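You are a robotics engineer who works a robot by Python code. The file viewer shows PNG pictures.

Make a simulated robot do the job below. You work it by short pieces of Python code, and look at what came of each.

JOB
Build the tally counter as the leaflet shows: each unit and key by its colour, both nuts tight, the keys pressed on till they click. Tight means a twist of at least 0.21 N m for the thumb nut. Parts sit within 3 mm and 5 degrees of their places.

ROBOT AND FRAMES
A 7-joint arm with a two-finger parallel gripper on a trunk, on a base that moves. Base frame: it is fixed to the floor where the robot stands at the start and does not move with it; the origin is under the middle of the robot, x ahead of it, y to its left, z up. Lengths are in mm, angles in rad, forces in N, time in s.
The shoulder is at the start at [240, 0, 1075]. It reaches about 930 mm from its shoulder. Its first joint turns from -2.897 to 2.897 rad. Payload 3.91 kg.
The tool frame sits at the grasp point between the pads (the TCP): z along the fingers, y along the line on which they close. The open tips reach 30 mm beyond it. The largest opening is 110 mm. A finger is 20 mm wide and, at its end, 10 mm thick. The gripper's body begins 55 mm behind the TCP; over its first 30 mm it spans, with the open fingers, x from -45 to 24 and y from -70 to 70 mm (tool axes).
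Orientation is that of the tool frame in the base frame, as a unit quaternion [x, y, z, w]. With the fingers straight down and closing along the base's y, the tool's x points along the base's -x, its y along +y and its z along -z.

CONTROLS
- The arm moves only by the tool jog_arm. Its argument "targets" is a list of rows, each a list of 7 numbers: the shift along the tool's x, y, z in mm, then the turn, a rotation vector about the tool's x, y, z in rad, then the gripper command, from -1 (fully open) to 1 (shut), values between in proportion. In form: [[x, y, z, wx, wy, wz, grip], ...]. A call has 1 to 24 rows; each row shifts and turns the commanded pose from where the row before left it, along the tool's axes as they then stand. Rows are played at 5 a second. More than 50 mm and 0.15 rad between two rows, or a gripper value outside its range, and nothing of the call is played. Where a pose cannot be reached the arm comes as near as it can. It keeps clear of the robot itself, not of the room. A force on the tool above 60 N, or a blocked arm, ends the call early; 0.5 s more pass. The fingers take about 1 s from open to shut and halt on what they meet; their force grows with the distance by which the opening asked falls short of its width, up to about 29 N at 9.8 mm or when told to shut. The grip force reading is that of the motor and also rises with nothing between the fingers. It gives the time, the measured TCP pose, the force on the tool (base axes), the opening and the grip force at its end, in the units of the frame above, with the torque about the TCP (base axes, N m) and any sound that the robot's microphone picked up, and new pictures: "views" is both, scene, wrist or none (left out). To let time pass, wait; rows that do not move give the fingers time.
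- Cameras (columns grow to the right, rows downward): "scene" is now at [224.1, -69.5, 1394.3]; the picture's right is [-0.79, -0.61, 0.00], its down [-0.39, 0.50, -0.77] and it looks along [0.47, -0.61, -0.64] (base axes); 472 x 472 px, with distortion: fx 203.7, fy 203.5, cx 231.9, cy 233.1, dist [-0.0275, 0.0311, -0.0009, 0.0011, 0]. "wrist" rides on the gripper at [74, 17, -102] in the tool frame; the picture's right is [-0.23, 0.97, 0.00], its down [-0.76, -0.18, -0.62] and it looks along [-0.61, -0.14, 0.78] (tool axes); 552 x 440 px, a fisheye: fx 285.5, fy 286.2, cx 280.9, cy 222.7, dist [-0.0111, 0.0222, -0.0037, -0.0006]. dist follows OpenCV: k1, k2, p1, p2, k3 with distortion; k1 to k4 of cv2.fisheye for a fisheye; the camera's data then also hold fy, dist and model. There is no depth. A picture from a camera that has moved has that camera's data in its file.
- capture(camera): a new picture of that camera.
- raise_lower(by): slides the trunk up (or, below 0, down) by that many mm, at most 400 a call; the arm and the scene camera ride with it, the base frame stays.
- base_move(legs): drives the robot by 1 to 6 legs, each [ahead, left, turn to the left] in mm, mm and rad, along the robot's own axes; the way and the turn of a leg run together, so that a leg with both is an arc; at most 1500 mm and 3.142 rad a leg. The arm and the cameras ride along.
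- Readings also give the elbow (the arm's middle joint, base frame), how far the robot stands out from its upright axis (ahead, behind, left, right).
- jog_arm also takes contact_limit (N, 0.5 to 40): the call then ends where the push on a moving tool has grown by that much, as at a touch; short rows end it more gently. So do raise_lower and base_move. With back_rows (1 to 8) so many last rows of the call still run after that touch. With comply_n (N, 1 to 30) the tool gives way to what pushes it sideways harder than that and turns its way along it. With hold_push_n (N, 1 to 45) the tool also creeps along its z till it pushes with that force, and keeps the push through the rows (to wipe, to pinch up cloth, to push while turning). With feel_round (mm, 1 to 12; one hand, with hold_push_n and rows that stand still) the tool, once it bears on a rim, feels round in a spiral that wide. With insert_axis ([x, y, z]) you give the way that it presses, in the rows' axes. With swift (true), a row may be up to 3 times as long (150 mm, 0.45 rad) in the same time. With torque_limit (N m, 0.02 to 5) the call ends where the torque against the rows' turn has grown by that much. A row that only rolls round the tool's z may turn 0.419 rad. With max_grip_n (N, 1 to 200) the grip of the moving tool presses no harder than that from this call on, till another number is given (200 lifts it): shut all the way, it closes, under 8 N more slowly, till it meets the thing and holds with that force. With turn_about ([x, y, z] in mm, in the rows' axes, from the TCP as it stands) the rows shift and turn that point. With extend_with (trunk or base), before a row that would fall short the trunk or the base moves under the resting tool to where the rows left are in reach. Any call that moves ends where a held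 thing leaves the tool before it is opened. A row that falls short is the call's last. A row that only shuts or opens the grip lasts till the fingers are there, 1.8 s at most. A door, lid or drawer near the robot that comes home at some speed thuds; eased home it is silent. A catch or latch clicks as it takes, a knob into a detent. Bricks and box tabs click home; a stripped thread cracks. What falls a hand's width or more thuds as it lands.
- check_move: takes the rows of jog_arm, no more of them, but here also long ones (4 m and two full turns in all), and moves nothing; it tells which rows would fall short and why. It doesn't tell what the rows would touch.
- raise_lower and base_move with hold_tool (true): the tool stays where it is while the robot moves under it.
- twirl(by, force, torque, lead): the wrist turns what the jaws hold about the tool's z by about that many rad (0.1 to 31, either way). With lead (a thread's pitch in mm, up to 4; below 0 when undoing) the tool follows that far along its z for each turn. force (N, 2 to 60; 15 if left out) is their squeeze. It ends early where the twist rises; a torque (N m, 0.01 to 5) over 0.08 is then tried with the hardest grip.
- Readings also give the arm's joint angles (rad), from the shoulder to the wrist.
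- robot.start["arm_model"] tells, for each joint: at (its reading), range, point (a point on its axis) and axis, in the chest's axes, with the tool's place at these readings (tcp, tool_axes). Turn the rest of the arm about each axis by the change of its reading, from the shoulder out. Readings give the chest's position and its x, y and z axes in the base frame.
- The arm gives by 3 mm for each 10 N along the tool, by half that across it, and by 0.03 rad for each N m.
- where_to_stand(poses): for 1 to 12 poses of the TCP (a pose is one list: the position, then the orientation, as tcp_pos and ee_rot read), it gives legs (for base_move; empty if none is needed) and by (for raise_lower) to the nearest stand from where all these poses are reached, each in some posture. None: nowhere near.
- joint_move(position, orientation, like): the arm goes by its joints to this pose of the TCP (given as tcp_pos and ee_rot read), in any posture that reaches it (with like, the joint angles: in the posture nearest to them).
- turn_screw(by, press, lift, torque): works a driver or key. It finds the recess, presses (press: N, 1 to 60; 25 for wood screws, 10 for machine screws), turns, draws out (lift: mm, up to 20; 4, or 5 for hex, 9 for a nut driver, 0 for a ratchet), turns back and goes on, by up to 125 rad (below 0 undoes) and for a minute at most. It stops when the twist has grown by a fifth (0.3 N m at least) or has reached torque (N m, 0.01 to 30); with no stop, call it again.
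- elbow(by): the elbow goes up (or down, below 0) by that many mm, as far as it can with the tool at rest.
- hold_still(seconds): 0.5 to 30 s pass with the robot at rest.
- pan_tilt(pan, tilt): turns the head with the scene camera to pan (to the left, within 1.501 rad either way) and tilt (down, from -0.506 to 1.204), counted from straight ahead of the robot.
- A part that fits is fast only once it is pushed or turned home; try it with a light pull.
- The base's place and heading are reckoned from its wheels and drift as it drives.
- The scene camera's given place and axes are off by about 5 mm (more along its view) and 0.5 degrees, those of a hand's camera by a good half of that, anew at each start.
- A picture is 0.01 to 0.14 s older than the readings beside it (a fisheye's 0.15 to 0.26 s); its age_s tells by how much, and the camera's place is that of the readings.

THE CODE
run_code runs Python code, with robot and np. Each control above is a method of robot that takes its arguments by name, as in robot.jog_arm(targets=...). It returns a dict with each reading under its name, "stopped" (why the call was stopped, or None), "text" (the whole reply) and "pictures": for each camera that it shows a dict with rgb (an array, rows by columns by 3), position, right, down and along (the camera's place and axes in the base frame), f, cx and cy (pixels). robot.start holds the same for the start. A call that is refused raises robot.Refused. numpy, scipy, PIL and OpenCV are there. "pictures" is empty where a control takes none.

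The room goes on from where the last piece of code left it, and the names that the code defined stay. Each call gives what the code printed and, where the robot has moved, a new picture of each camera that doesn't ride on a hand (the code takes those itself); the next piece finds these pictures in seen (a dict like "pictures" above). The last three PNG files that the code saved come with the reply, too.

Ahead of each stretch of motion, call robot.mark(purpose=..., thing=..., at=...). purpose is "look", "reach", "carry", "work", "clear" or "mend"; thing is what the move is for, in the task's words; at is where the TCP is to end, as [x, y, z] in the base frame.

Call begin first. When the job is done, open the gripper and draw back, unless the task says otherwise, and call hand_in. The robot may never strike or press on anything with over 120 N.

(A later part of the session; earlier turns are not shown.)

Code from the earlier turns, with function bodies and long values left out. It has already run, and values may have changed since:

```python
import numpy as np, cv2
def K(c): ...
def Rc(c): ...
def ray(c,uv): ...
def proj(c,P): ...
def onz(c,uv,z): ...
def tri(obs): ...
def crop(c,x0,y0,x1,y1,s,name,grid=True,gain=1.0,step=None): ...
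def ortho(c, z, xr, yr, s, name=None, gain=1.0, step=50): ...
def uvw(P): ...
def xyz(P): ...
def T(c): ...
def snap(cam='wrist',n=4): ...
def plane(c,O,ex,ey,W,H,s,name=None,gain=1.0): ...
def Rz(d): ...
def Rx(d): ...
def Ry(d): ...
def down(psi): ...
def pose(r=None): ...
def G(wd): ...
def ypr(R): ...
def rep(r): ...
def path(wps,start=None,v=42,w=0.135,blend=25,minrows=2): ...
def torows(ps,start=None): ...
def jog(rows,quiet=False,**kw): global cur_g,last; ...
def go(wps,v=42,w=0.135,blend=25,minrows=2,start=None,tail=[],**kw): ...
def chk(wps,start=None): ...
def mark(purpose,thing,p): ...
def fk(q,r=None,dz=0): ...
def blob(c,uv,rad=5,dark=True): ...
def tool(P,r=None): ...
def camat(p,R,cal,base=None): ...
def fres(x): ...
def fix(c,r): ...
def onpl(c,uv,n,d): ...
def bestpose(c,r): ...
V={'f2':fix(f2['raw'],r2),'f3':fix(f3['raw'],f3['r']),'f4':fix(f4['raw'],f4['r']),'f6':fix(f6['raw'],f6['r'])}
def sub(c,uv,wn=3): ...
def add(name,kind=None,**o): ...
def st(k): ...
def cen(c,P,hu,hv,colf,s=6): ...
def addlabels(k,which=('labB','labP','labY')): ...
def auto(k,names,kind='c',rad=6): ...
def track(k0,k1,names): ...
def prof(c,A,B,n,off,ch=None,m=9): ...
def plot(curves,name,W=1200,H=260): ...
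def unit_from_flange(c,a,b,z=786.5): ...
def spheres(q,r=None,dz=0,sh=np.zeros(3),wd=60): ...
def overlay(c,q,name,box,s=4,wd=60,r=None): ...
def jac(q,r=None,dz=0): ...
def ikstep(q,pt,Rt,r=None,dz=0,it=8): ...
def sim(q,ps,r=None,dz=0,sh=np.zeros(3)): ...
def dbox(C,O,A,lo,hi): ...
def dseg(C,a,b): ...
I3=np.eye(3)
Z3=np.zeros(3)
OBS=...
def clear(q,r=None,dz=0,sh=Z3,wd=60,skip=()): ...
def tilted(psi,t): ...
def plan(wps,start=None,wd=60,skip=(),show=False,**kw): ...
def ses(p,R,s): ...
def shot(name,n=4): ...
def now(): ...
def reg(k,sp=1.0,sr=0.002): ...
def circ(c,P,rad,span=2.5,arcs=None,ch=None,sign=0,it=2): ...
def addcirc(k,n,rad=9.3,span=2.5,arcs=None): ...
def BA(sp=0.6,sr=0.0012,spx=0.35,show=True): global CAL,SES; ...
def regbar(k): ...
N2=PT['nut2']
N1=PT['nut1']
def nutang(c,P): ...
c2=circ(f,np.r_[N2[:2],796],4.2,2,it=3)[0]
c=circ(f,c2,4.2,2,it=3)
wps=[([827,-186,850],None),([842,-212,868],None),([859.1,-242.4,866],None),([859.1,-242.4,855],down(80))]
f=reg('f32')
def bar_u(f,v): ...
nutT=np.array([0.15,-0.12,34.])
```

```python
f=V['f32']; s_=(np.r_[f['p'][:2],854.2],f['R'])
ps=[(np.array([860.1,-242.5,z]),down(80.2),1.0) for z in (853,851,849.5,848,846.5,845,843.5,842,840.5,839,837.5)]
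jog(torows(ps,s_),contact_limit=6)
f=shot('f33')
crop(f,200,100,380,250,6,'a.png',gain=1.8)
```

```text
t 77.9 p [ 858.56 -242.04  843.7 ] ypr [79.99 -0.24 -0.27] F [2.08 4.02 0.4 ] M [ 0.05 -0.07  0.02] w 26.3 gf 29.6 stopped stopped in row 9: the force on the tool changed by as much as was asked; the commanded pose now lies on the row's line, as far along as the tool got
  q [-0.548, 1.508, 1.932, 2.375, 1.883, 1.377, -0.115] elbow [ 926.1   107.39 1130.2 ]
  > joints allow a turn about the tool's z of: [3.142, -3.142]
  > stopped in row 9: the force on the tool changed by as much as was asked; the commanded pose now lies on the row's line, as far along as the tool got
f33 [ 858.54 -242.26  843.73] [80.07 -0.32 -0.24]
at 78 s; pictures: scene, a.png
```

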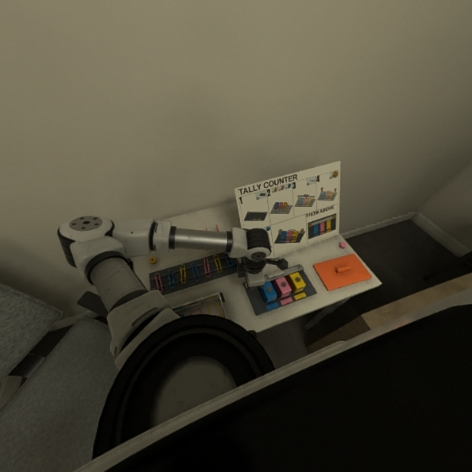

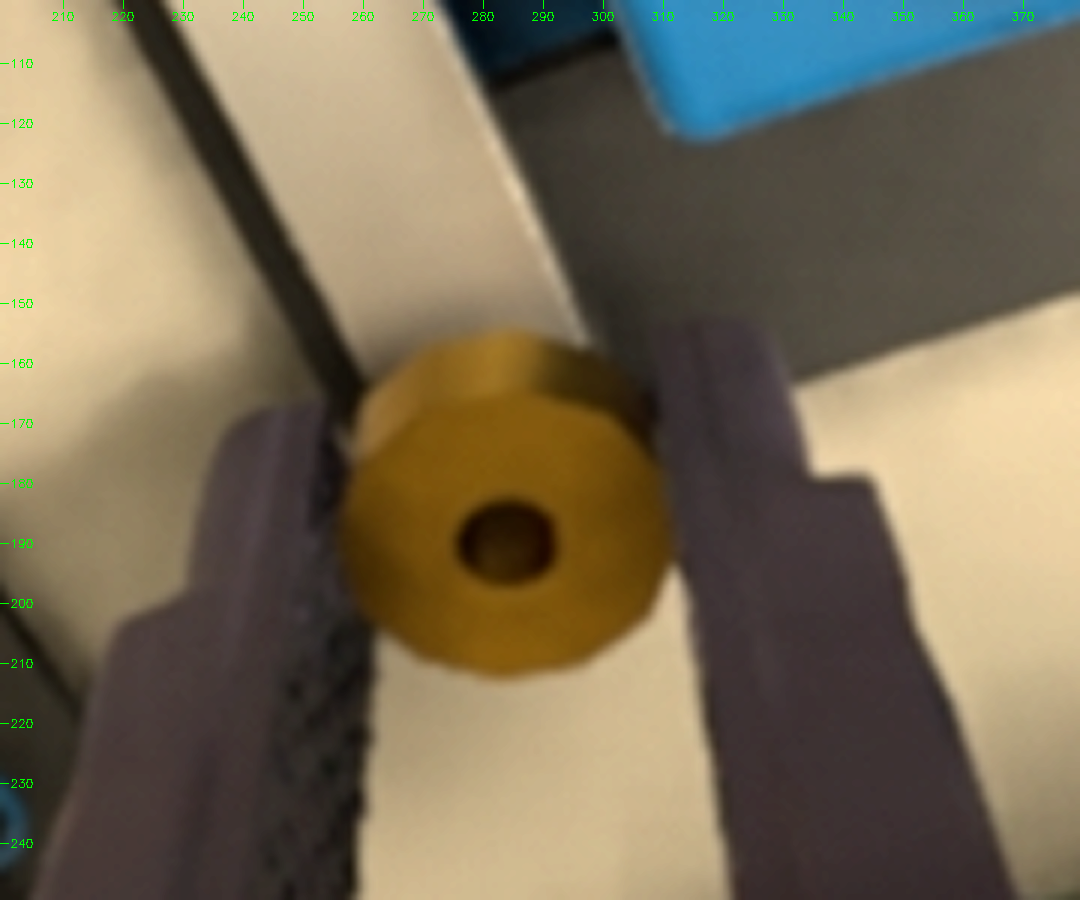

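```python
p,R=pose(); d=R.T@np.array([0.3,0.7,0]); wv=R.T@np.radians([0,0,0])
mark('work','thumb nut',[859,-242,838])
jog([[float(d[0]),float(d[1]),0,0,0,0,1]]+[[0,0,0,0,0,0,1]]*3,hold_push_n=4)
last=robot.twirl(by=9.5,force=15,torque=0.3,lead=1.25); rep(last)
f=shot('f34')
crop(f,150,50,430,300,4,'a.png',gain=1.8)
for z in (823,825,827): print(circ(f,[859,-242,z],4.2,2.5,it=3))
```

```text
t 78.9 p [ 858.53 -241.94  843.7 ] ypr [79.99 -0.18 -0.37] F [3.03 2.24 4.  ] M [ 0.14 -0.08 -0.03] w 26.3 gf 28.9 stopped None
  q [-0.55, 1.506, 1.932, 2.377, 1.885, 1.375, -0.115] elbow [ 923.8   103.71 1128.6 ]
  > mean force: [3.66, 0.17, 3.07]
  > joints allow a turn about the tool's z of: [3.142, -3.142]
t 102.9 p [ 858.59 -241.81  841.6 ] ypr [75.53 -0.07  0.61] F [-0.5  -0.39  0.3 ] M [-0.01  0.02 -0.02] w 41.9 gf 0.1 stopped None
  q [-0.483, 1.653, 2.0, 2.365, 1.817, 1.215, -0.072] elbow [ 936.33   80.57 1178.6 ]
  > mean force: [0.04, -0.24, 0.0]
  > fingers rolled: 9.495
  > strokes: 5
f34 [ 858.48 -242.84  841.4 ] [75.57 -0.13  0.59]
(array([ 859.22, -240.43,  823.  ]), np.float64(4.122176149711596), np.float64(0.05874865213468272))
(array([ 858.68, -241.59,  825.  ]), np.float64(4.053310846788315), np.float64(0.060444483386544734))
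(array([ 858.14, -242.76,  827.  ]), np.float64(3.9825474604897866), np.float64(0.05982054072066334))
at 103 s; pictures: scene, a.png
```

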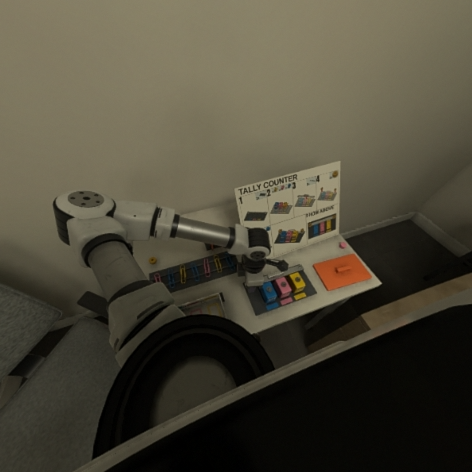

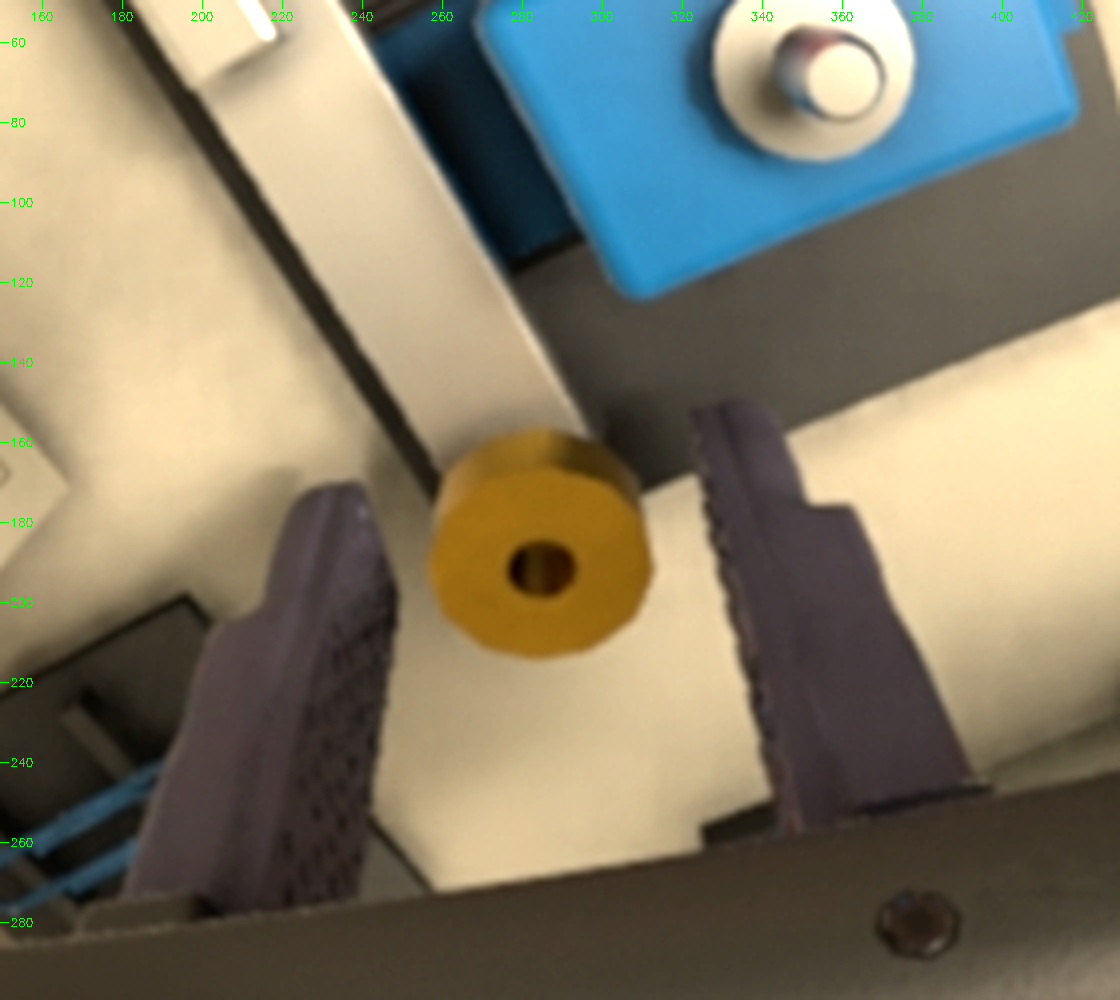

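```python
last=robot.twirl(by=22,force=15,torque=0.3,lead=1.25); rep(last)
f=shot('f35')
crop(f,0,0,552,440,2,'a.png',gain=1.6)
print(f['R'].T@(circ(f,f['p']+f['R']@[0,0,16],4.2,2.5,it=3)[0]-f['p']))
```

```text
t 151.9 p [ 857.95 -241.51  839.4 ] ypr [118.56   0.25  -0.06] F [ 1.2 -0.1  0.2] M [-0.01  0.03  0.  ] w 41.6 gf 0.0 stopped the twist at the wrist rose to the torque asked for
  q [-0.501, 1.627, 1.995, 2.372, 1.848, 1.234, -0.826] elbow [ 933.18   88.89 1170.7 ]
  > mean force: [-0.22, 0.23, -0.01]
  > fingers rolled: 15.865
  > strokes: 9
  > stopped: the twist at the wrist rose to the torque asked for
f35 [ 858.28 -242.13  840.06] [118.71   0.26   0.05]
[ 0.21  0.11 16.  ]
at 152 s; pictures: scene, a.png
```

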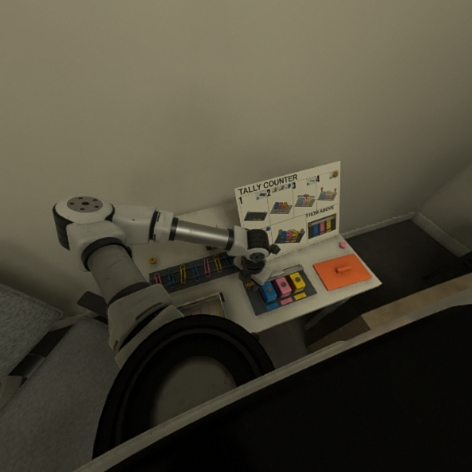

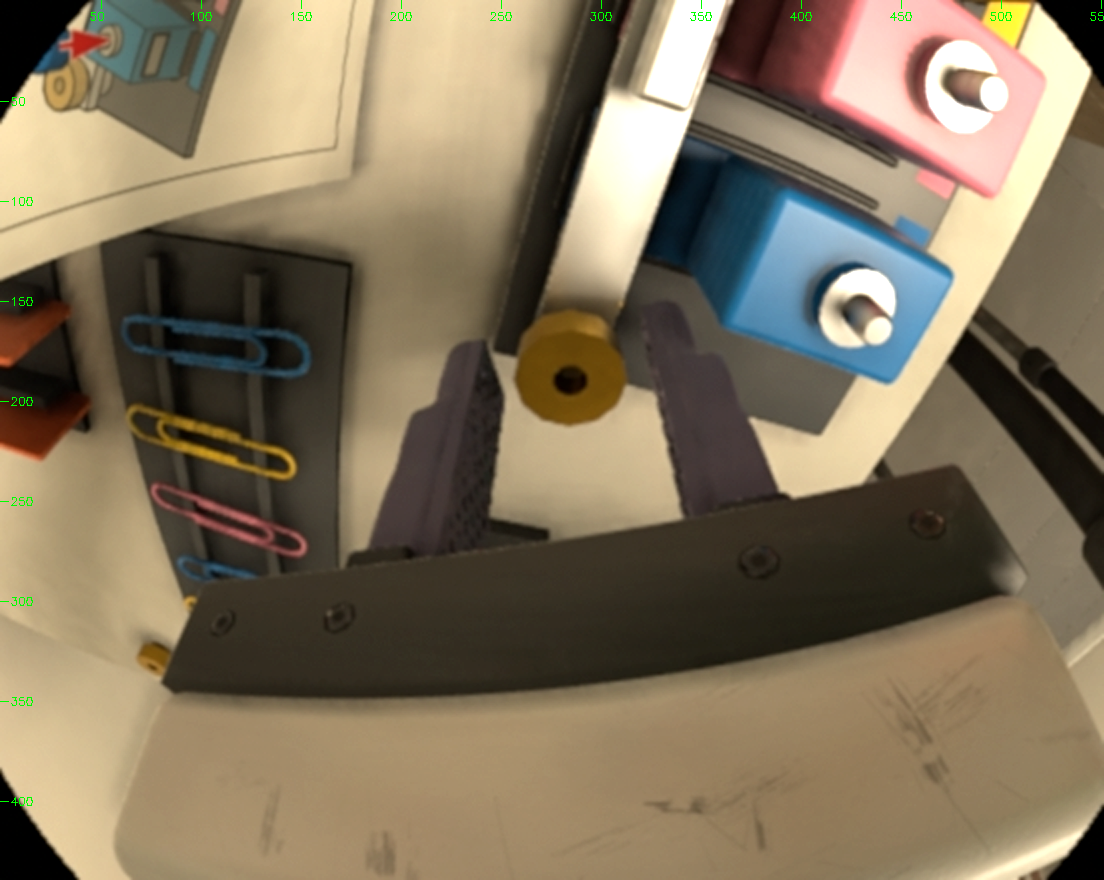

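```python
s_=now()
wps=[(s_[0]+[0,0,50],None,G(44)),([900,-170,910],down(110),G(48)),([1055,45,900],down(84),G(50)),([N1[0],N1[1],856],down(80),G(50))]
if plan(wps+[([N1[0],N1[1],812],None)],s_,wd=50,blend=30):
    mark('reach','thumb nut',[N1[0],N1[1],812])
    go(wps,start=s_,blend=30,tail=[[0,0,0,0,0,0,G(50)]]*3)
    f=shot('f36')
    crop(f,0,0,552,440,2,'a.png',gain=1.4)
    ortho(f,796,(1040,1110),(30,100),10,'b.png',1.6,10)
    c1=circ(f,np.r_[N1[:2],796],4.2,2.5,it=3); print(c1)
```

```text
rows 14 min clear {'leaf': (70, 'finger'), 'gusset': (142, 'cam'), 'wall': (157, 'body'), 'rack': (85, 'finger'), 'box': (38, 'finger'), 'units': (4, 'finger'), 'table': (74, 'carr')} 
 joint margin [1.74 0.36 0.56 0.14 1.06 0.74 1.94] end [-1.07  1.63  2.01  1.78  1.61  1.13  1.06]
every row is in reach
t 155.2 p [1073.4    67.32  854.9 ] ypr [79.89  0.14  0.21] F [-0.22  0.03  0.3 ] M [0.   0.   0.02] w 50.7 gf 0.0 stopped None
  q [-1.1, 1.695, 1.946, 1.817, 1.532, 1.18, 1.073] elbow [ 792.2   248.73 1195.8 ]
  > mean force: [0.35, 0.38, -0.39]
  > joints allow a turn about the tool's z of: [1.92, -4.014]
  err [-0.28  1.13 -1.1 ] [-0.1   0.24 -0.11] rows 16
f36 [1073.07   66.78  855.46] [79.97  0.16  0.24]
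(array([1074.23,   66.43,  796.  ]), np.float64(4.085095903403284), np.float64(0.10297081560118926))
at 155 s; pictures: scene, a.png, b.png
```

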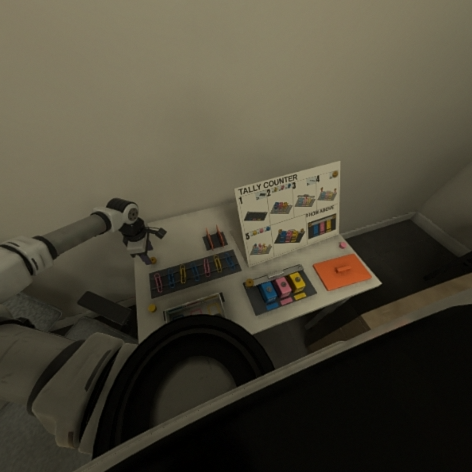

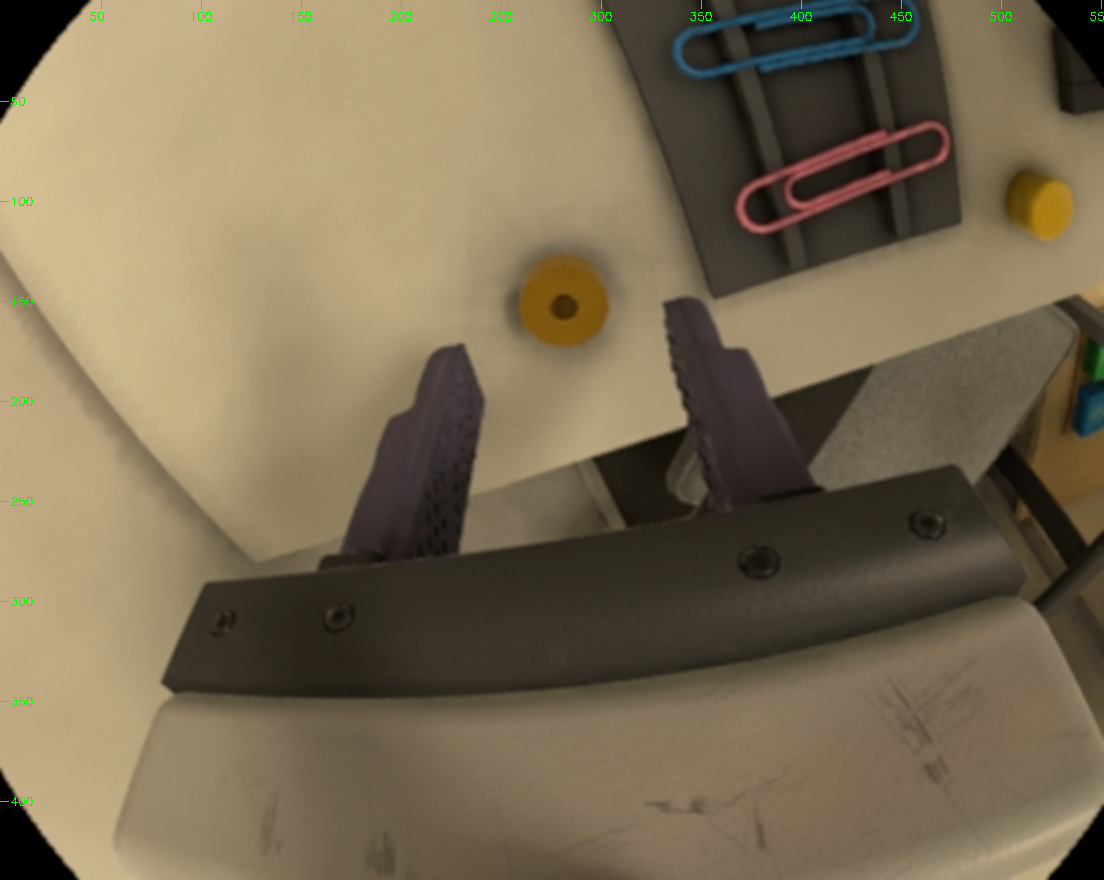

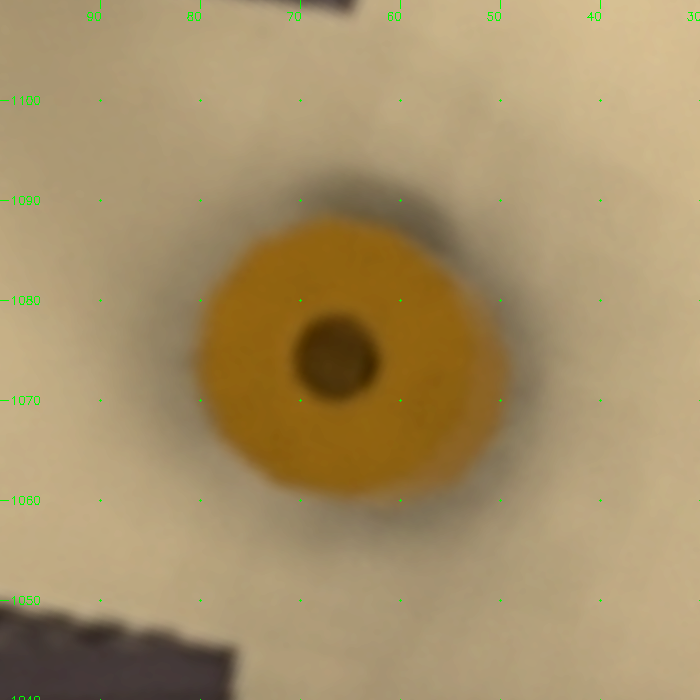

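```python
f=V['f36']; c1=c1[0]; print('yellow key top',circ(f,onz(f,(525,104),795),11.3,2.5,it=3))
go([([c1[0],c1[1],835],down(80),G(48)),([c1[0],c1[1],812.5],None)],start=st('f36'),v=18)
jog([[0,0,0,0,0,0,1]])
f=shot('f37')
c=circ(f,c1,4.2,2,it=3); nt=f['R'].T@(c[0]-f['p']); print(c,nt); nutT=np.array([nt[0],nt[1],nt[2]+18])
wps=[([1074,66,870],None),([1040,25,905],None),([880,-200,905],None),([860,-330,900],None),([858.2,-438.7,895],None),([858.2,-438.7,864],down(80))]
if abs(last['gripper_width']-26.5)<1.5 and plan(wps,st('f37'),wd=27,blend=25):
    mark('carry','thumb nut',[858.2,-438.7,844])
    go(wps,start=st('f37'),blend=25,tail=[[0,0,0,0,0,0,1]]*3)
    f=shot('f38')
    crop(f,0,0,552,440,2,'a.png',gain=1.4)
    ortho(f,804.8,(835,885),(-465,-410),18,'b.png',1.8,5)
    print(f['p']+f['R']@nutT)
```

```text
yellow key top (array([891.62,  86.83, 795.  ]), np.float64(11.169580126039385), np.float64(0.28629614480275745))
t 156.6 p [1074.93   66.59  811.8 ] ypr [79.9  -0.24 -0.27] F [ 0.15 -1.33  0.3 ] M [0.02 0.01 0.02] w 48.0 gf 0.1 stopped None
  q [-1.072, 1.634, 2.012, 1.78, 1.607, 1.124, 1.054] elbow [ 801.2   244.27 1175.  ]
  > joints allow a turn about the tool's z of: [1.92, -4.014]
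  err [ 0.7   0.16 -0.7 ] [ 0.19 -0.31 -0.11] rows 5
t 157.6 p [1074.83   66.55  811.7 ] ypr [79.9  -0.24 -0.27] F [ 1.    0.46 -0.1 ] M [0.03 0.   0.02] w 26.4 gf 29.5 stopped None
  q [-1.072, 1.634, 2.012, 1.78, 1.607, 1.124, 1.054] elbow [ 798.7   244.77 1172.1 ]
  > mean force: [-0.2, -0.25, -0.08]
  > joints allow a turn about the tool's z of: [1.92, -4.014]
f37 [1074.48   65.73  812.55] [79.94 -0.22 -0.3 ]
(array([1074.99,   67.08,  796.  ]), np.float64(4.118808778368416), np.float64(0.060062679119282425)) [-1.36 -0.18 16.55]
rows 18 min clear {'leaf': (76, 'finger'), 'gusset': (124, 'body'), 'wall': (157, 'body'), 'rack': (86, 'finger'), 'box': (39, 'finger'), 'units': (16, 'finger'), 'table': (90, 'carr')} 
 joint margin [1.74 0.35 0.58 0.14 1.22 0.68 1.95] end [ 0.05  1.61  1.85  1.93  1.64  1.29 -0.23]
every row is in reach
t 161.9 p [ 859.8  -439.85  865.  ] ypr [79.99  0.    0.  ] F [-0.32  0.31 -0.3 ] M [-0.03 -0.03 -0.03] w 26.4 gf 29.2 stopped None
  q [0.051, 1.602, 1.843, 1.927, 1.639, 1.306, -0.225] elbow [ 961.25 -106.22 1166.2 ]
  > mean force: [-0.02, -0.19, -0.68]
  > joints allow a turn about the tool's z of: [3.142, -2.793]
  err [ 1.6  -1.15  1.  ] [ 0.   -0.   -0.01] rows 21
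f38 [ 859.52 -440.29  865.96] [80.   -0.05 -0.05]
[ 859.97 -438.96  831.41]
at 162 s; pictures: scene, a.png, b.png
```

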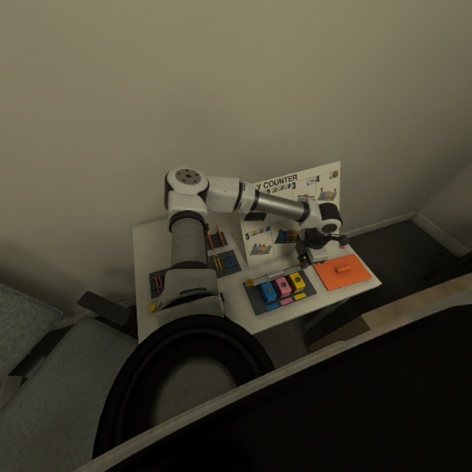

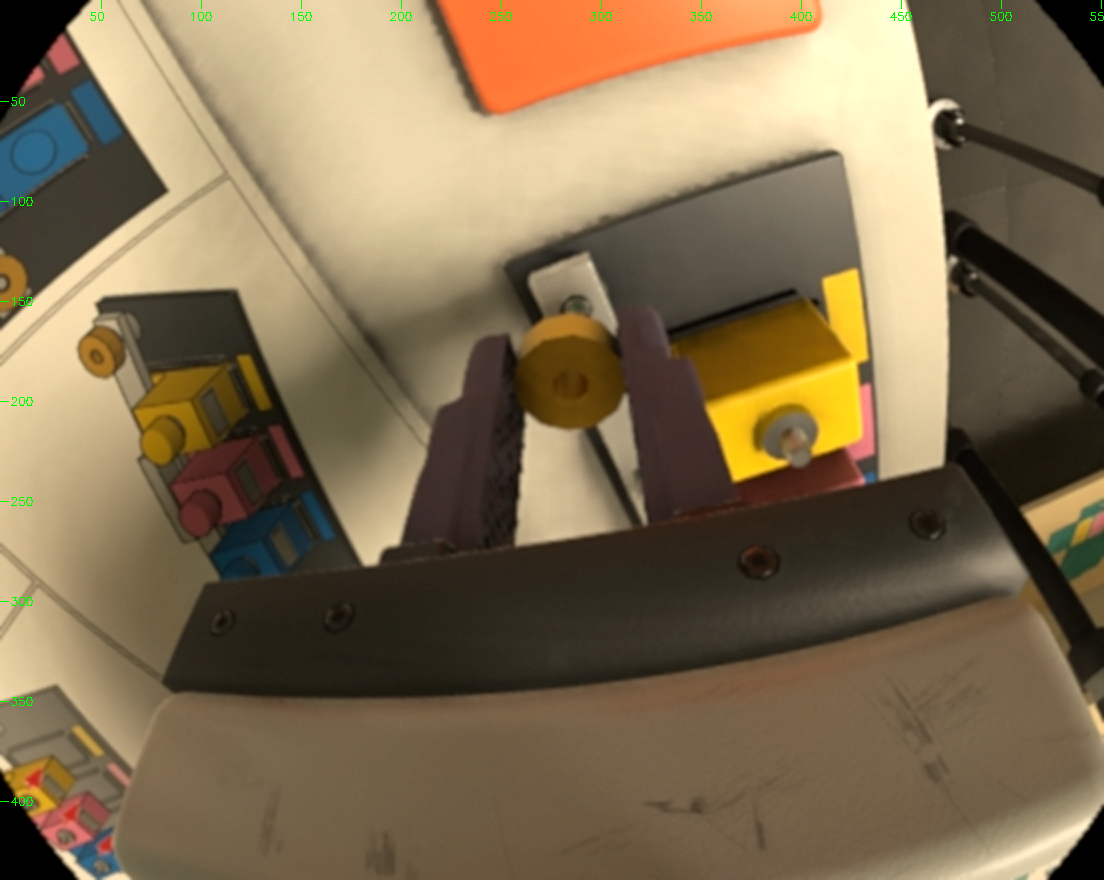

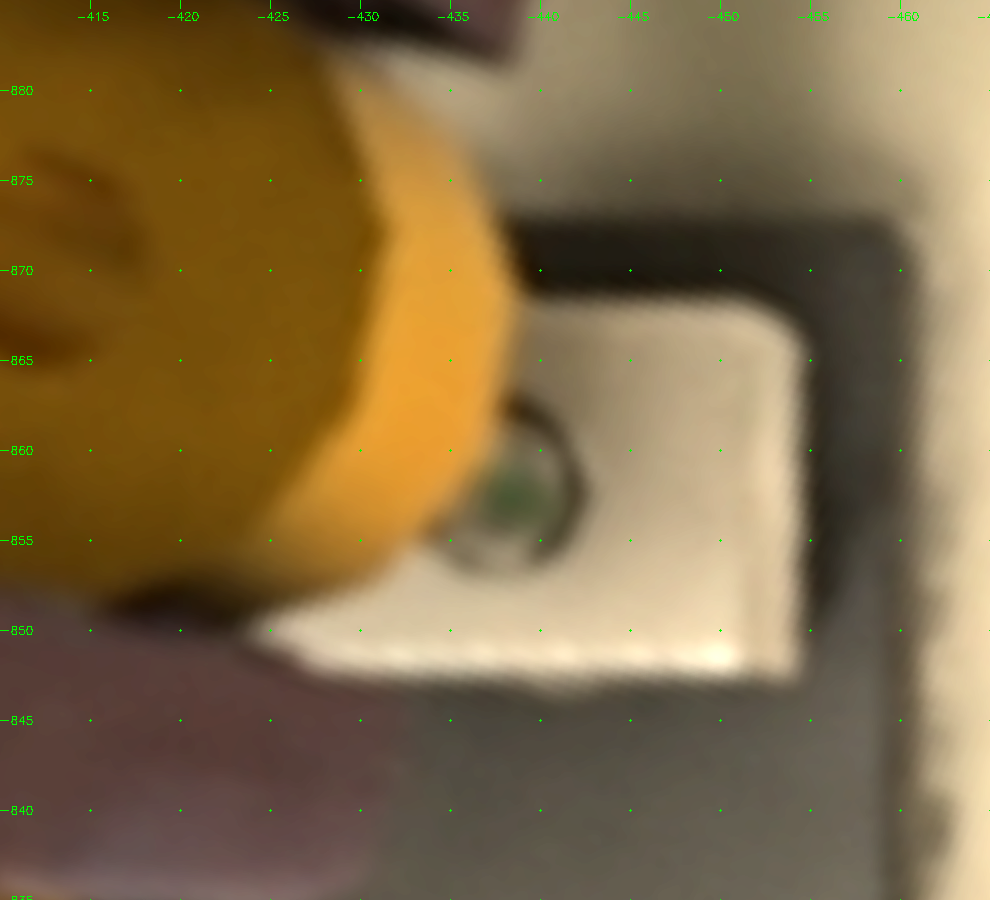

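```python
f=V['f38']; h=circ(f,[858.1,-437.8,804.8],4.8,0.8,[(170,350)]); print(h)
g=f['p']+np.array([858.35,-437.6,0])-(f['p']+f['R']@nutT)*[1,1,0]
ps=[(np.array([g[0],g[1],z]),down(80),1.0) for z in (863,859,855,852.5,850.5,849,847.5,846,844.5,843,841.5,840)]
jog(torows(ps,st('f38')),contact_limit=6)
f=shot('f39')
crop(f,200,100,380,250,6,'a.png',gain=1.8)
```

```text
(array([ 857.9 , -437.25,  804.8 ]), np.float64(5.185075285916076), np.float64(0.053756497369476186))
t 164.6 p [ 857.83 -437.26  843.1 ] ypr [79.89  0.26  0.02] F [-1.27 -3.31 -1.2 ] M [-0.06 -0.01 -0.04] w 26.4 gf 29.2 stopped stopped in row 11: the force on the tool changed by as much as was asked; the commanded pose now lies on the row's line, as far along as the tool got
  q [0.054, 1.573, 1.883, 1.92, 1.681, 1.276, -0.232] elbow [ 962.53 -105.34 1152.4 ]
  > joints allow a turn about the tool's z of: [3.142, -2.793]
  > stopped in row 11: the force on the tool changed by as much as was asked; the commanded pose now lies on the row's line, as far along as the tool got
f39 [ 857.86 -437.76  843.57] [79.96  0.16 -0.04]
at 165 s; pictures: scene, a.png
```

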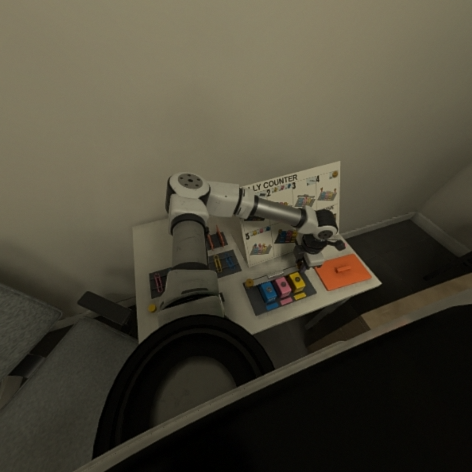

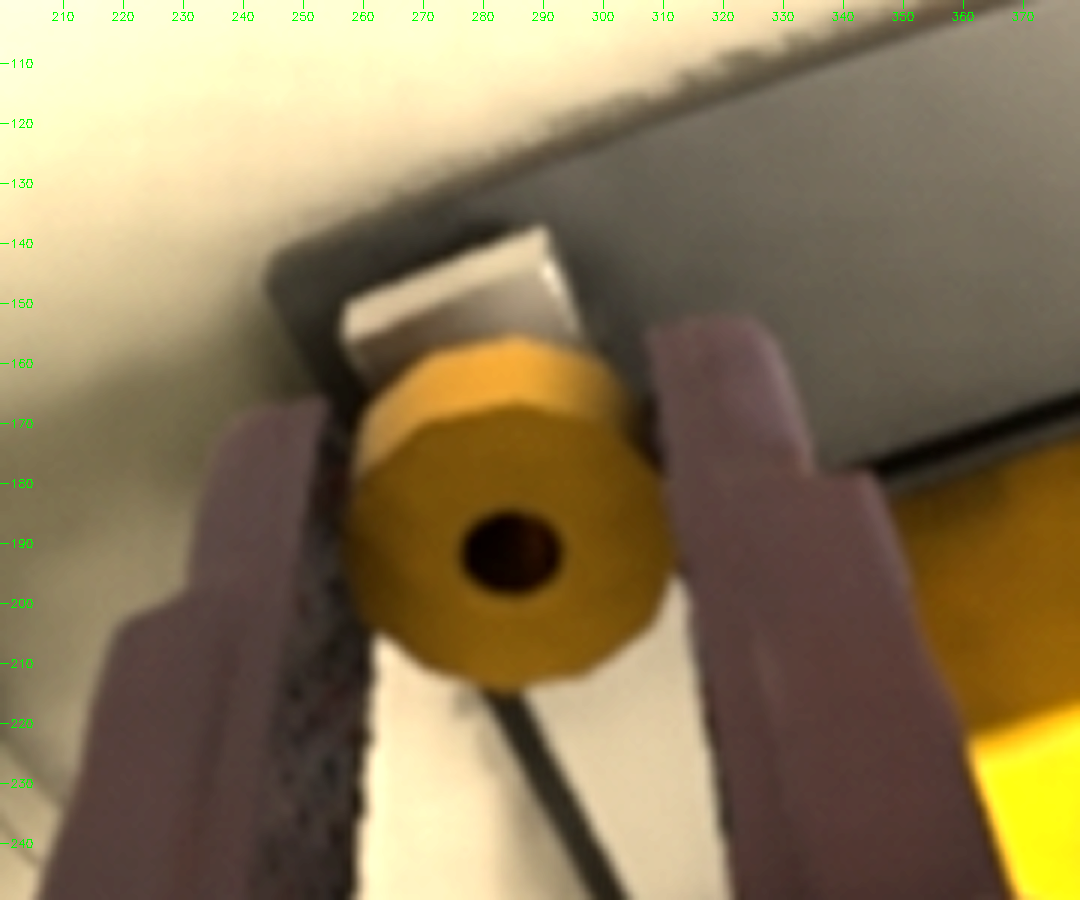

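```python
p,R=pose(); d=R.T@np.array([-0.2,-0.5,0])
mark('work','thumb nut',[858,-438,839])
jog([[float(d[0]),float(d[1]),0,0,0,0.05,1]]+[[0,0,0,0,0,0.145,1]]*6+[[0,0,0,0,0,0.06,1]],hold_push_n=3,turn_about=[-1.0,0,25])
jog([[0,0,-0.8,0,0,0,G(35)],[0,0,0,0,0,0,G(35)],[0,0,0,0,0,0,G(35)],[-1.0,0,0,0,0,-0.14,G(35)],[0,0,0,0,0,-0.3,G(35)],[0,0,0,0,0,-0.34,G(35)],[0,0,0,0,0,-0.2,G(35)]])
f=shot('f40')
crop(f,200,100,380,250,6,'a.png',gain=1.8)
print(f['R'].T@(circ(f,f['p']+f['R']@[0,0,16.3],4.2,2.5,it=3)[0]-f['p']))
```

```text
t 166.6 p [ 857.54 -437.04  842.9 ] ypr [24.18  0.23  0.01] F [ 1.7  -3.01  1.3 ] M [0.07 0.08 0.01] w 26.4 gf 28.9 stopped None
  q [0.065, 1.607, 1.909, 1.92, 1.655, 1.237, 0.738] elbow [ 961.26 -113.74 1166.7 ]
  > joints allow a turn about the tool's z of: [2.269, -4.014]
t 169.3 p [ 857.92 -437.22  842.2 ] ypr [80.05  0.16 -0.04] F [-0.29  0.53  0.3 ] M [ 0.02 -0.02  0.02] w 35.6 gf 0.1 stopped None
  q [0.054, 1.58, 1.89, 1.92, 1.677, 1.265, -0.236] elbow [ 962.99 -108.15 1160.5 ]
  > joints allow a turn about the tool's z of: [3.142, -2.793]
f40 [ 858.38 -437.56  842.5 ] [80.18  0.14 -0.03]
[-0.79 -0.17 16.3 ]
at 169 s; pictures: scene, a.png
```

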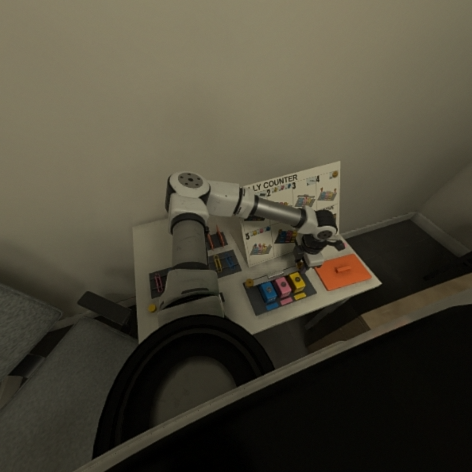

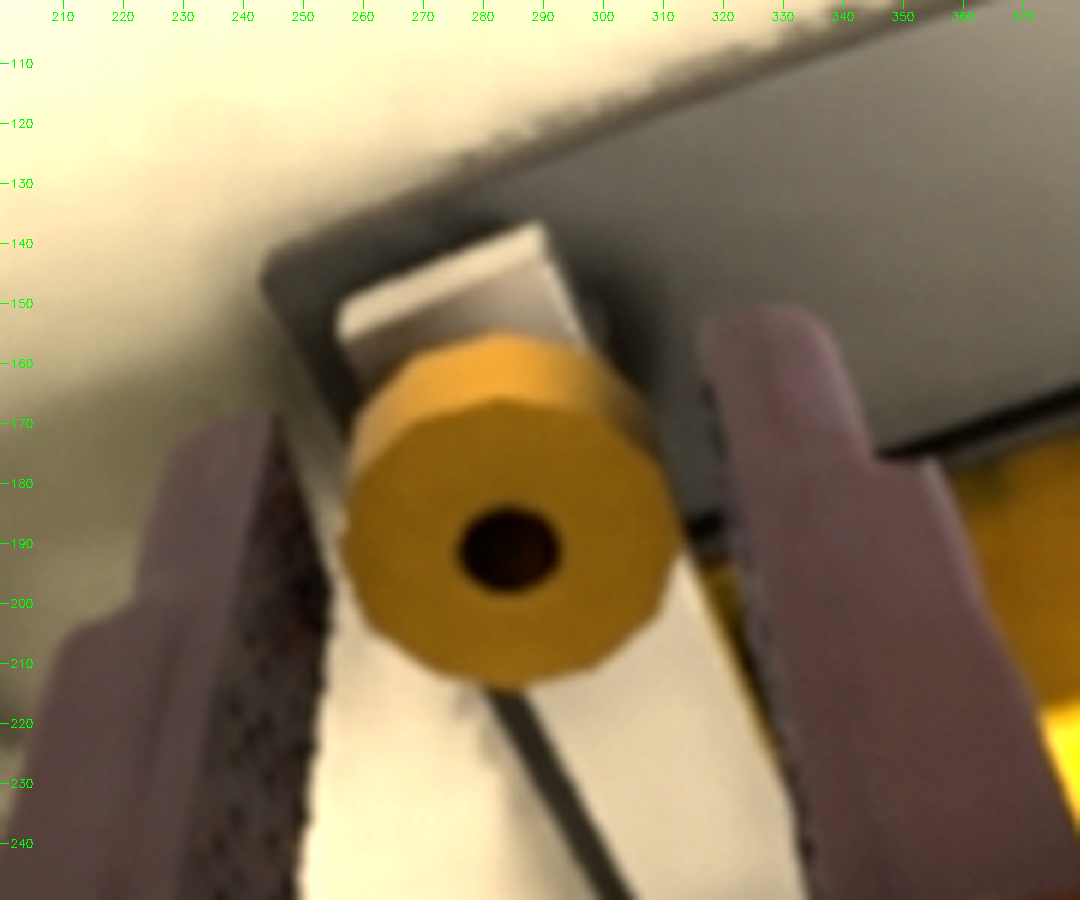

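```python
last=robot.twirl(by=30,force=15,torque=0.3,lead=1.25); rep(last)
f=shot('f41')
crop(f,0,0,552,440,2,'a.png',gain=1.5)
print(circ(f,f['p']+f['R']@[0,0,16],4.2,2.5,it=3))
```

```text
t 232.5 p [ 857.6  -437.23  837.4 ] ypr [92.97  0.76  0.14] F [-0.73 -0.04 -0.3 ] M [-0.02 -0.01 -0.03] w 42.4 gf 0.0 stopped the twist at the wrist rose to the torque asked for
  q [0.077, 1.642, 1.95, 1.922, 1.642, 1.18, -0.471] elbow [ 957.72 -115.42 1181.  ]
  > mean force: [-0.2, -0.25, 0.32]
  > fingers rolled: 24.836
  > strokes: 11
  > stopped: the twist at the wrist rose to the torque asked for
f41 [ 857.92 -437.55  838.15] [93.06  0.77  0.06]
(array([ 857.96, -437.29,  822.15]), np.float64(4.001758621586044), np.float64(0.07197351254168516))
at 233 s; pictures: scene, a.png
```

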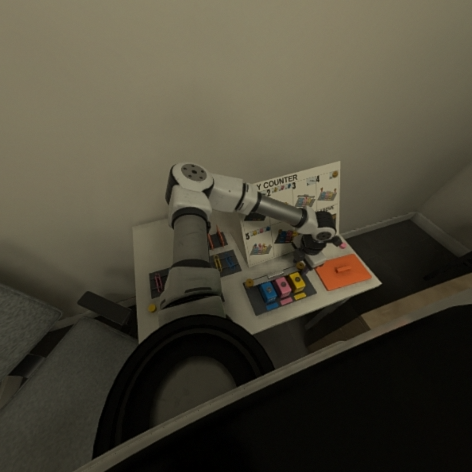

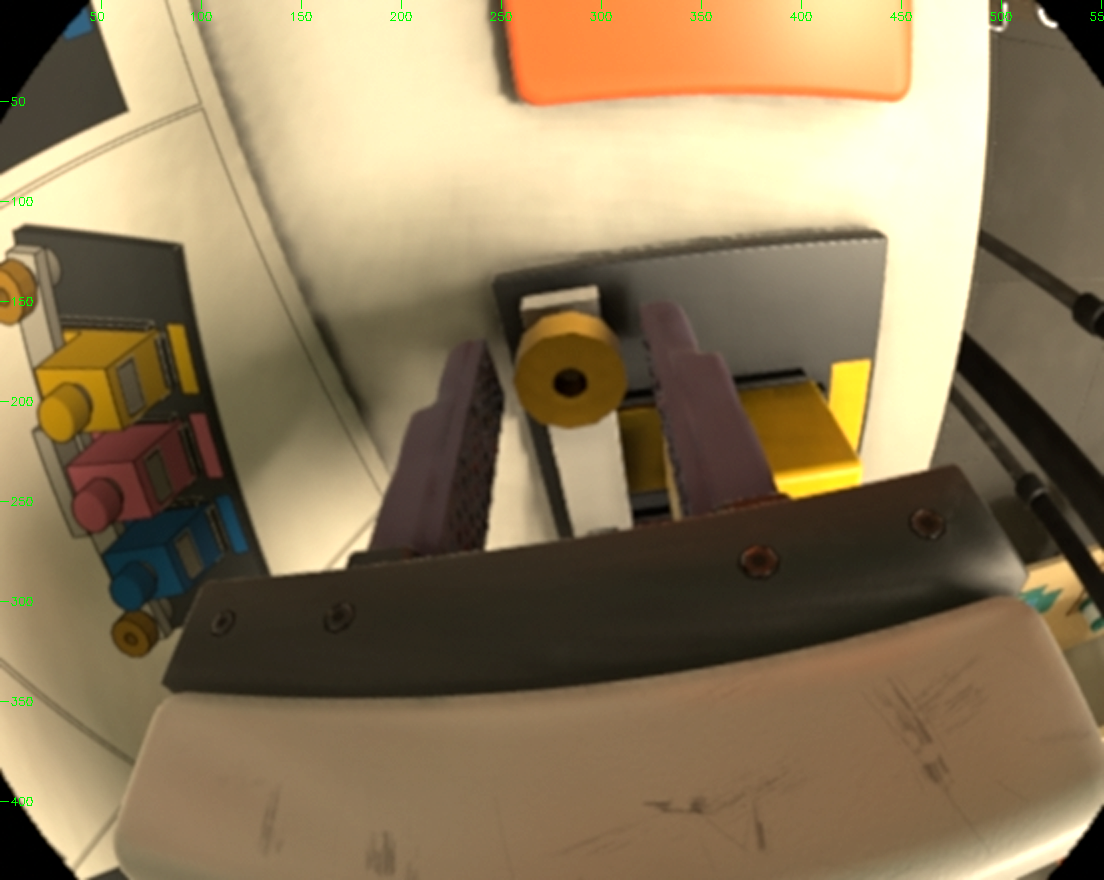

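```python
s_=now(); KP=np.array([896.3,-671,795.])
OBS['lid']=lambda C:dbox(C,Z3,I3,[745,-690,770],[865,-495,790])
wps=[(s_[0]+[0,0,55],None,G(44)),([865,-500,930],down(88),G(46)),([KP[0],KP[1],944],down(80),G(46))]
ok=plan(wps,s_,wd=46,blend=30)
q=sim(last['joint angles'],path(wps,s_,blend=30))[-1][0]; print(clear(q,dz=-88,wd=46)); q2=ikstep(q,np.r_[KP[:2],811],down(80),dz=-88)[0]; print(q2,clear(q2,dz=-88,wd=46))
if ok and min(v[0] for k,v in clear(q,dz=-88,wd=46).items())>20:
    mark('reach','pink key',[KP[0],KP[1],812])
    go(wps,start=s_,blend=30)
    last=robot.raise_lower(by=-88); rep(last)
    f=shot('f42')
    crop(f,0,0,552,440,2,'a.png',gain=1.4)
    ortho(f,795,(865,930),(-705,-640),10,'b.png',1.4,10)
    print(circ(f,KP,11.3,3,[(0,180)],it=3))
```

```text
rows 9 min clear {'leaf': (63, 'finger'), 'gusset': (108, 'body'), 'wall': (261, 'fore0'), 'rack': (222, 'body'), 'box': (249, 'body'), 'units': (17, 'finger'), 'lid': (60, 'finger'), 'table': (116, 'carr')} 
 joint margin [2.16 0.43 0.64 0.62 1.25 0.55 2.54] end [0.7  1.64 1.77 0.89 1.39 1.46 0.18]
every row is in reach
{'leaf': (43, 'finger'), 'gusset': (118, 'body'), 'wall': (335, 'body'), 'rack': (254, 'elbow'), 'box': (181, 'upper'), 'units': (164, 'elbow'), 'lid': (35, 'finger'), 'table': (117, 'carr')}
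[0.71 1.58 1.8  0.87 1.42 1.4  0.19] {'leaf': (21, 'finger'), 'gusset': (111, 'fork'), 'wall': (335, 'body'), 'rack': (238, 'elbow'), 'box': (171, 'upper'), 'units': (140, 'elbow'), 'lid': (-5, 'finger'), 'table': (72, 'carr')}
t 234.9 p [ 895.57 -669.89  943.7 ] ypr [79.89 -0.1  -0.06] F [ 0.61 -0.53  0.6 ] M [ 0.   -0.03 -0.01] w 46.2 gf 0.0 stopped None
  q [0.693, 1.642, 1.772, 0.904, 1.393, 1.459, 0.176] elbow [ 861.64 -311.59 1185.  ]
  > joints allow a turn about the tool's z of: [2.793, -3.142]
  err [-0.73  1.11 -0.3 ] [ 0.09 -0.07 -0.11] rows 9
t 236.4 p [ 895.69 -669.95  857.4 ] ypr [79.99  0.12 -0.2 ] F [ 0.01 -0.32  0.1 ] M [ 0.03 -0.01  0.01] w 46.2 gf 0.1 stopped None
  q [0.691, 1.642, 1.77, 0.908, 1.395, 1.459, 0.175] elbow [ 860.07 -312.25 1094.8 ]
f42 [ 896.09 -670.96  858.1 ] [80.02  0.03 -0.21]
(array([ 895.07, -674.11,  795.  ]), np.float64(13.792703995528672), np.float64(0.3652921616317597))
at 236 s; pictures: scene, a.png, b.png
```

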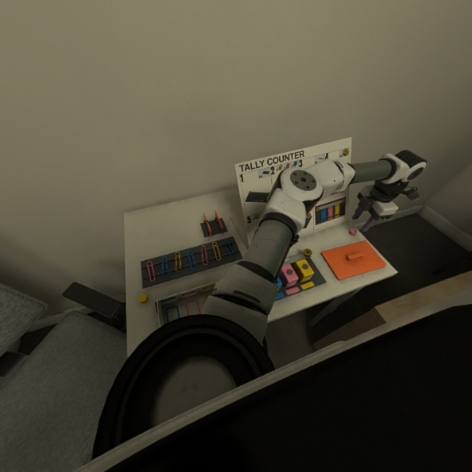

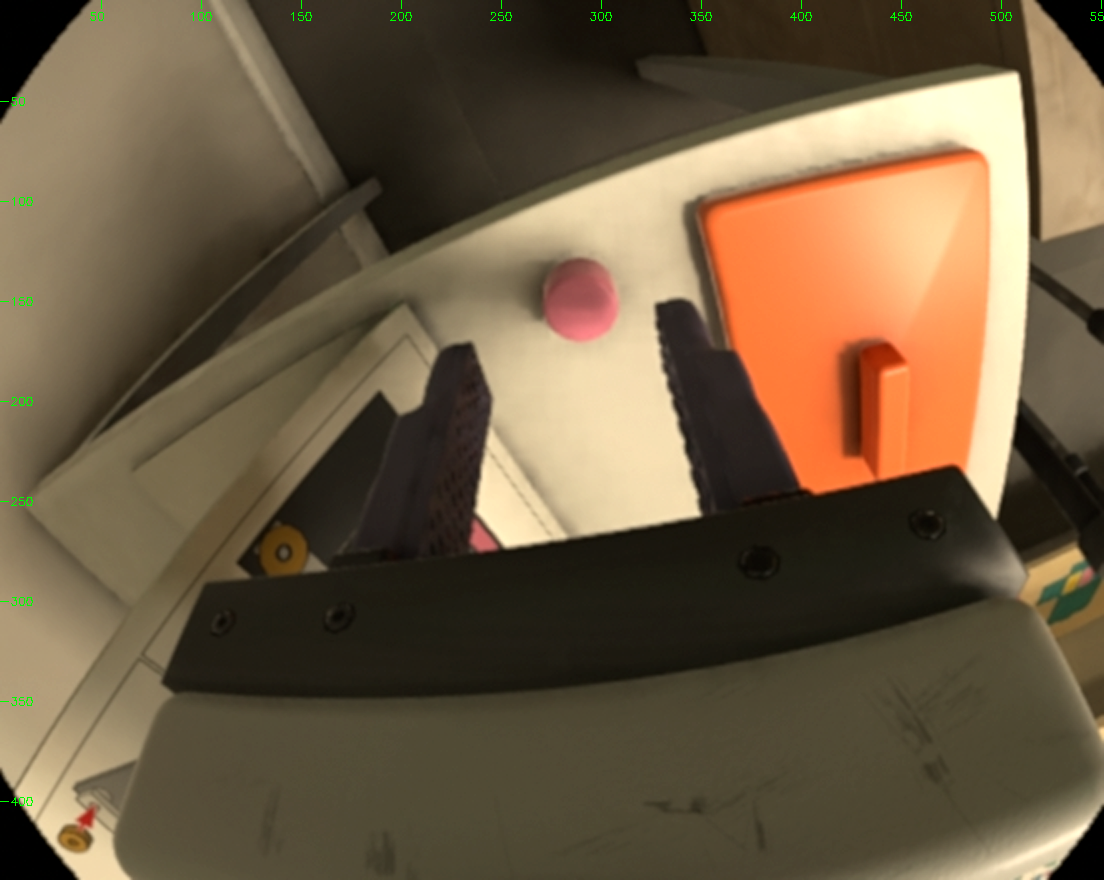

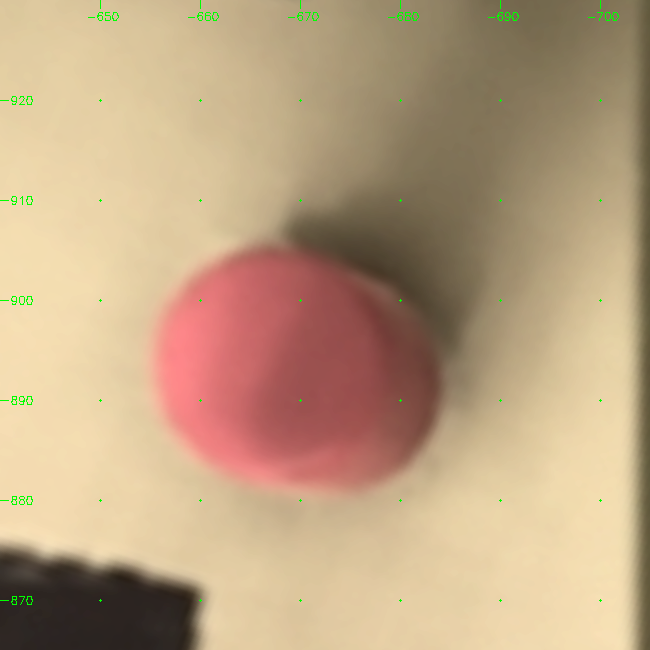

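```python
f=V['f42']; k=circ(f,[893.6,-667.3,795],11.7,1.2,[(0,170)]); print(k); k=k[0]
lid=onz(f,[(349,103),(356,150)],782); print(lid)
if lid[:,0].max()<859:
    go([([k[0],k[1],835],down(82),G(37)),([k[0],k[1],812.5],None)],start=st('f42'),v=16)
    jog([[0,0,0,0,0,0,1]])
    f=shot('f43')
    crop(f,200,100,380,250,6,'a.png',gain=1.5)
    ortho(f,795,(865,930),(-705,-640),10,'b.png',1.4,10)
    for z in (793,795,797): c=circ(f,np.r_[k[:2],z],11.7,2,[(25,150)],it=3); print(c,f['R'].T@(c[0]-f['p']))
    c=circ(f,np.r_[k[:2],778.3],11.5,2,[(205,315)],it=3); print(c,f['R'].T@(c[0]-f['p']))
```

```text
(array([ 893.65, -667.37,  795.  ]), np.float64(11.78847652648844), np.float64(0.10284529382217489))
[[ 846.74 -681.52  782.  ]
 [ 851.94 -647.58  782.  ]]
t 237.8 p [ 893.42 -666.83  811.3 ] ypr [81.74 -0.02  0.26] F [ 0.17 -0.79 -0.4 ] M [-0.01 -0.01 -0.04] w 36.9 gf 0.0 stopped None
  q [0.689, 1.581, 1.798, 0.913, 1.419, 1.401, 0.134] elbow [ 861.57 -308.11 1075.4 ]
  > joints allow a turn about the tool's z of: [2.793, -3.142]
  err [-0.23  0.54 -1.2 ] [ 0.06  0.25 -0.26] rows 5
t 238.6 p [ 893.3  -666.77  811.4 ] ypr [81.74 -0.06  0.1 ] F [0.88 0.21 0.4 ] M [-0.02  0.   -0.01] w 23.0 gf 28.8 stopped None
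  q [0.689, 1.581, 1.798, 0.915, 1.419, 1.4, 0.134] elbow [ 861.57 -308.11 1075.4 ]
  > mean force: [-0.12, 0.2, 0.03]
  > joints allow a turn about the tool's z of: [2.793, -3.142]
f43 [ 893.9  -667.62  811.71] [81.83 -0.12  0.15]
(array([ 894.31, -665.84,  793.  ]), np.float64(11.218885631009549), np.float64(0.04339630221730495)) [-1.79 -0.21 18.71]
(array([ 893.89, -667.06,  795.  ]), np.float64(11.052631383372598), np.float64(0.0583211933219161)) [-0.52  0.05 16.71]
(array([ 893.46, -668.27,  797.  ]), np.float64(10.866911919966318), np.float64(0.05570075738278746)) [ 0.73  0.31 14.71]
(array([ 894.38, -666.09,  778.3 ]), np.float64(12.564374178934356), np.float64(0.07607734850168946)) [-1.52 -0.34 33.41]
at 239 s; pictures: scene, a.png, b.png
```

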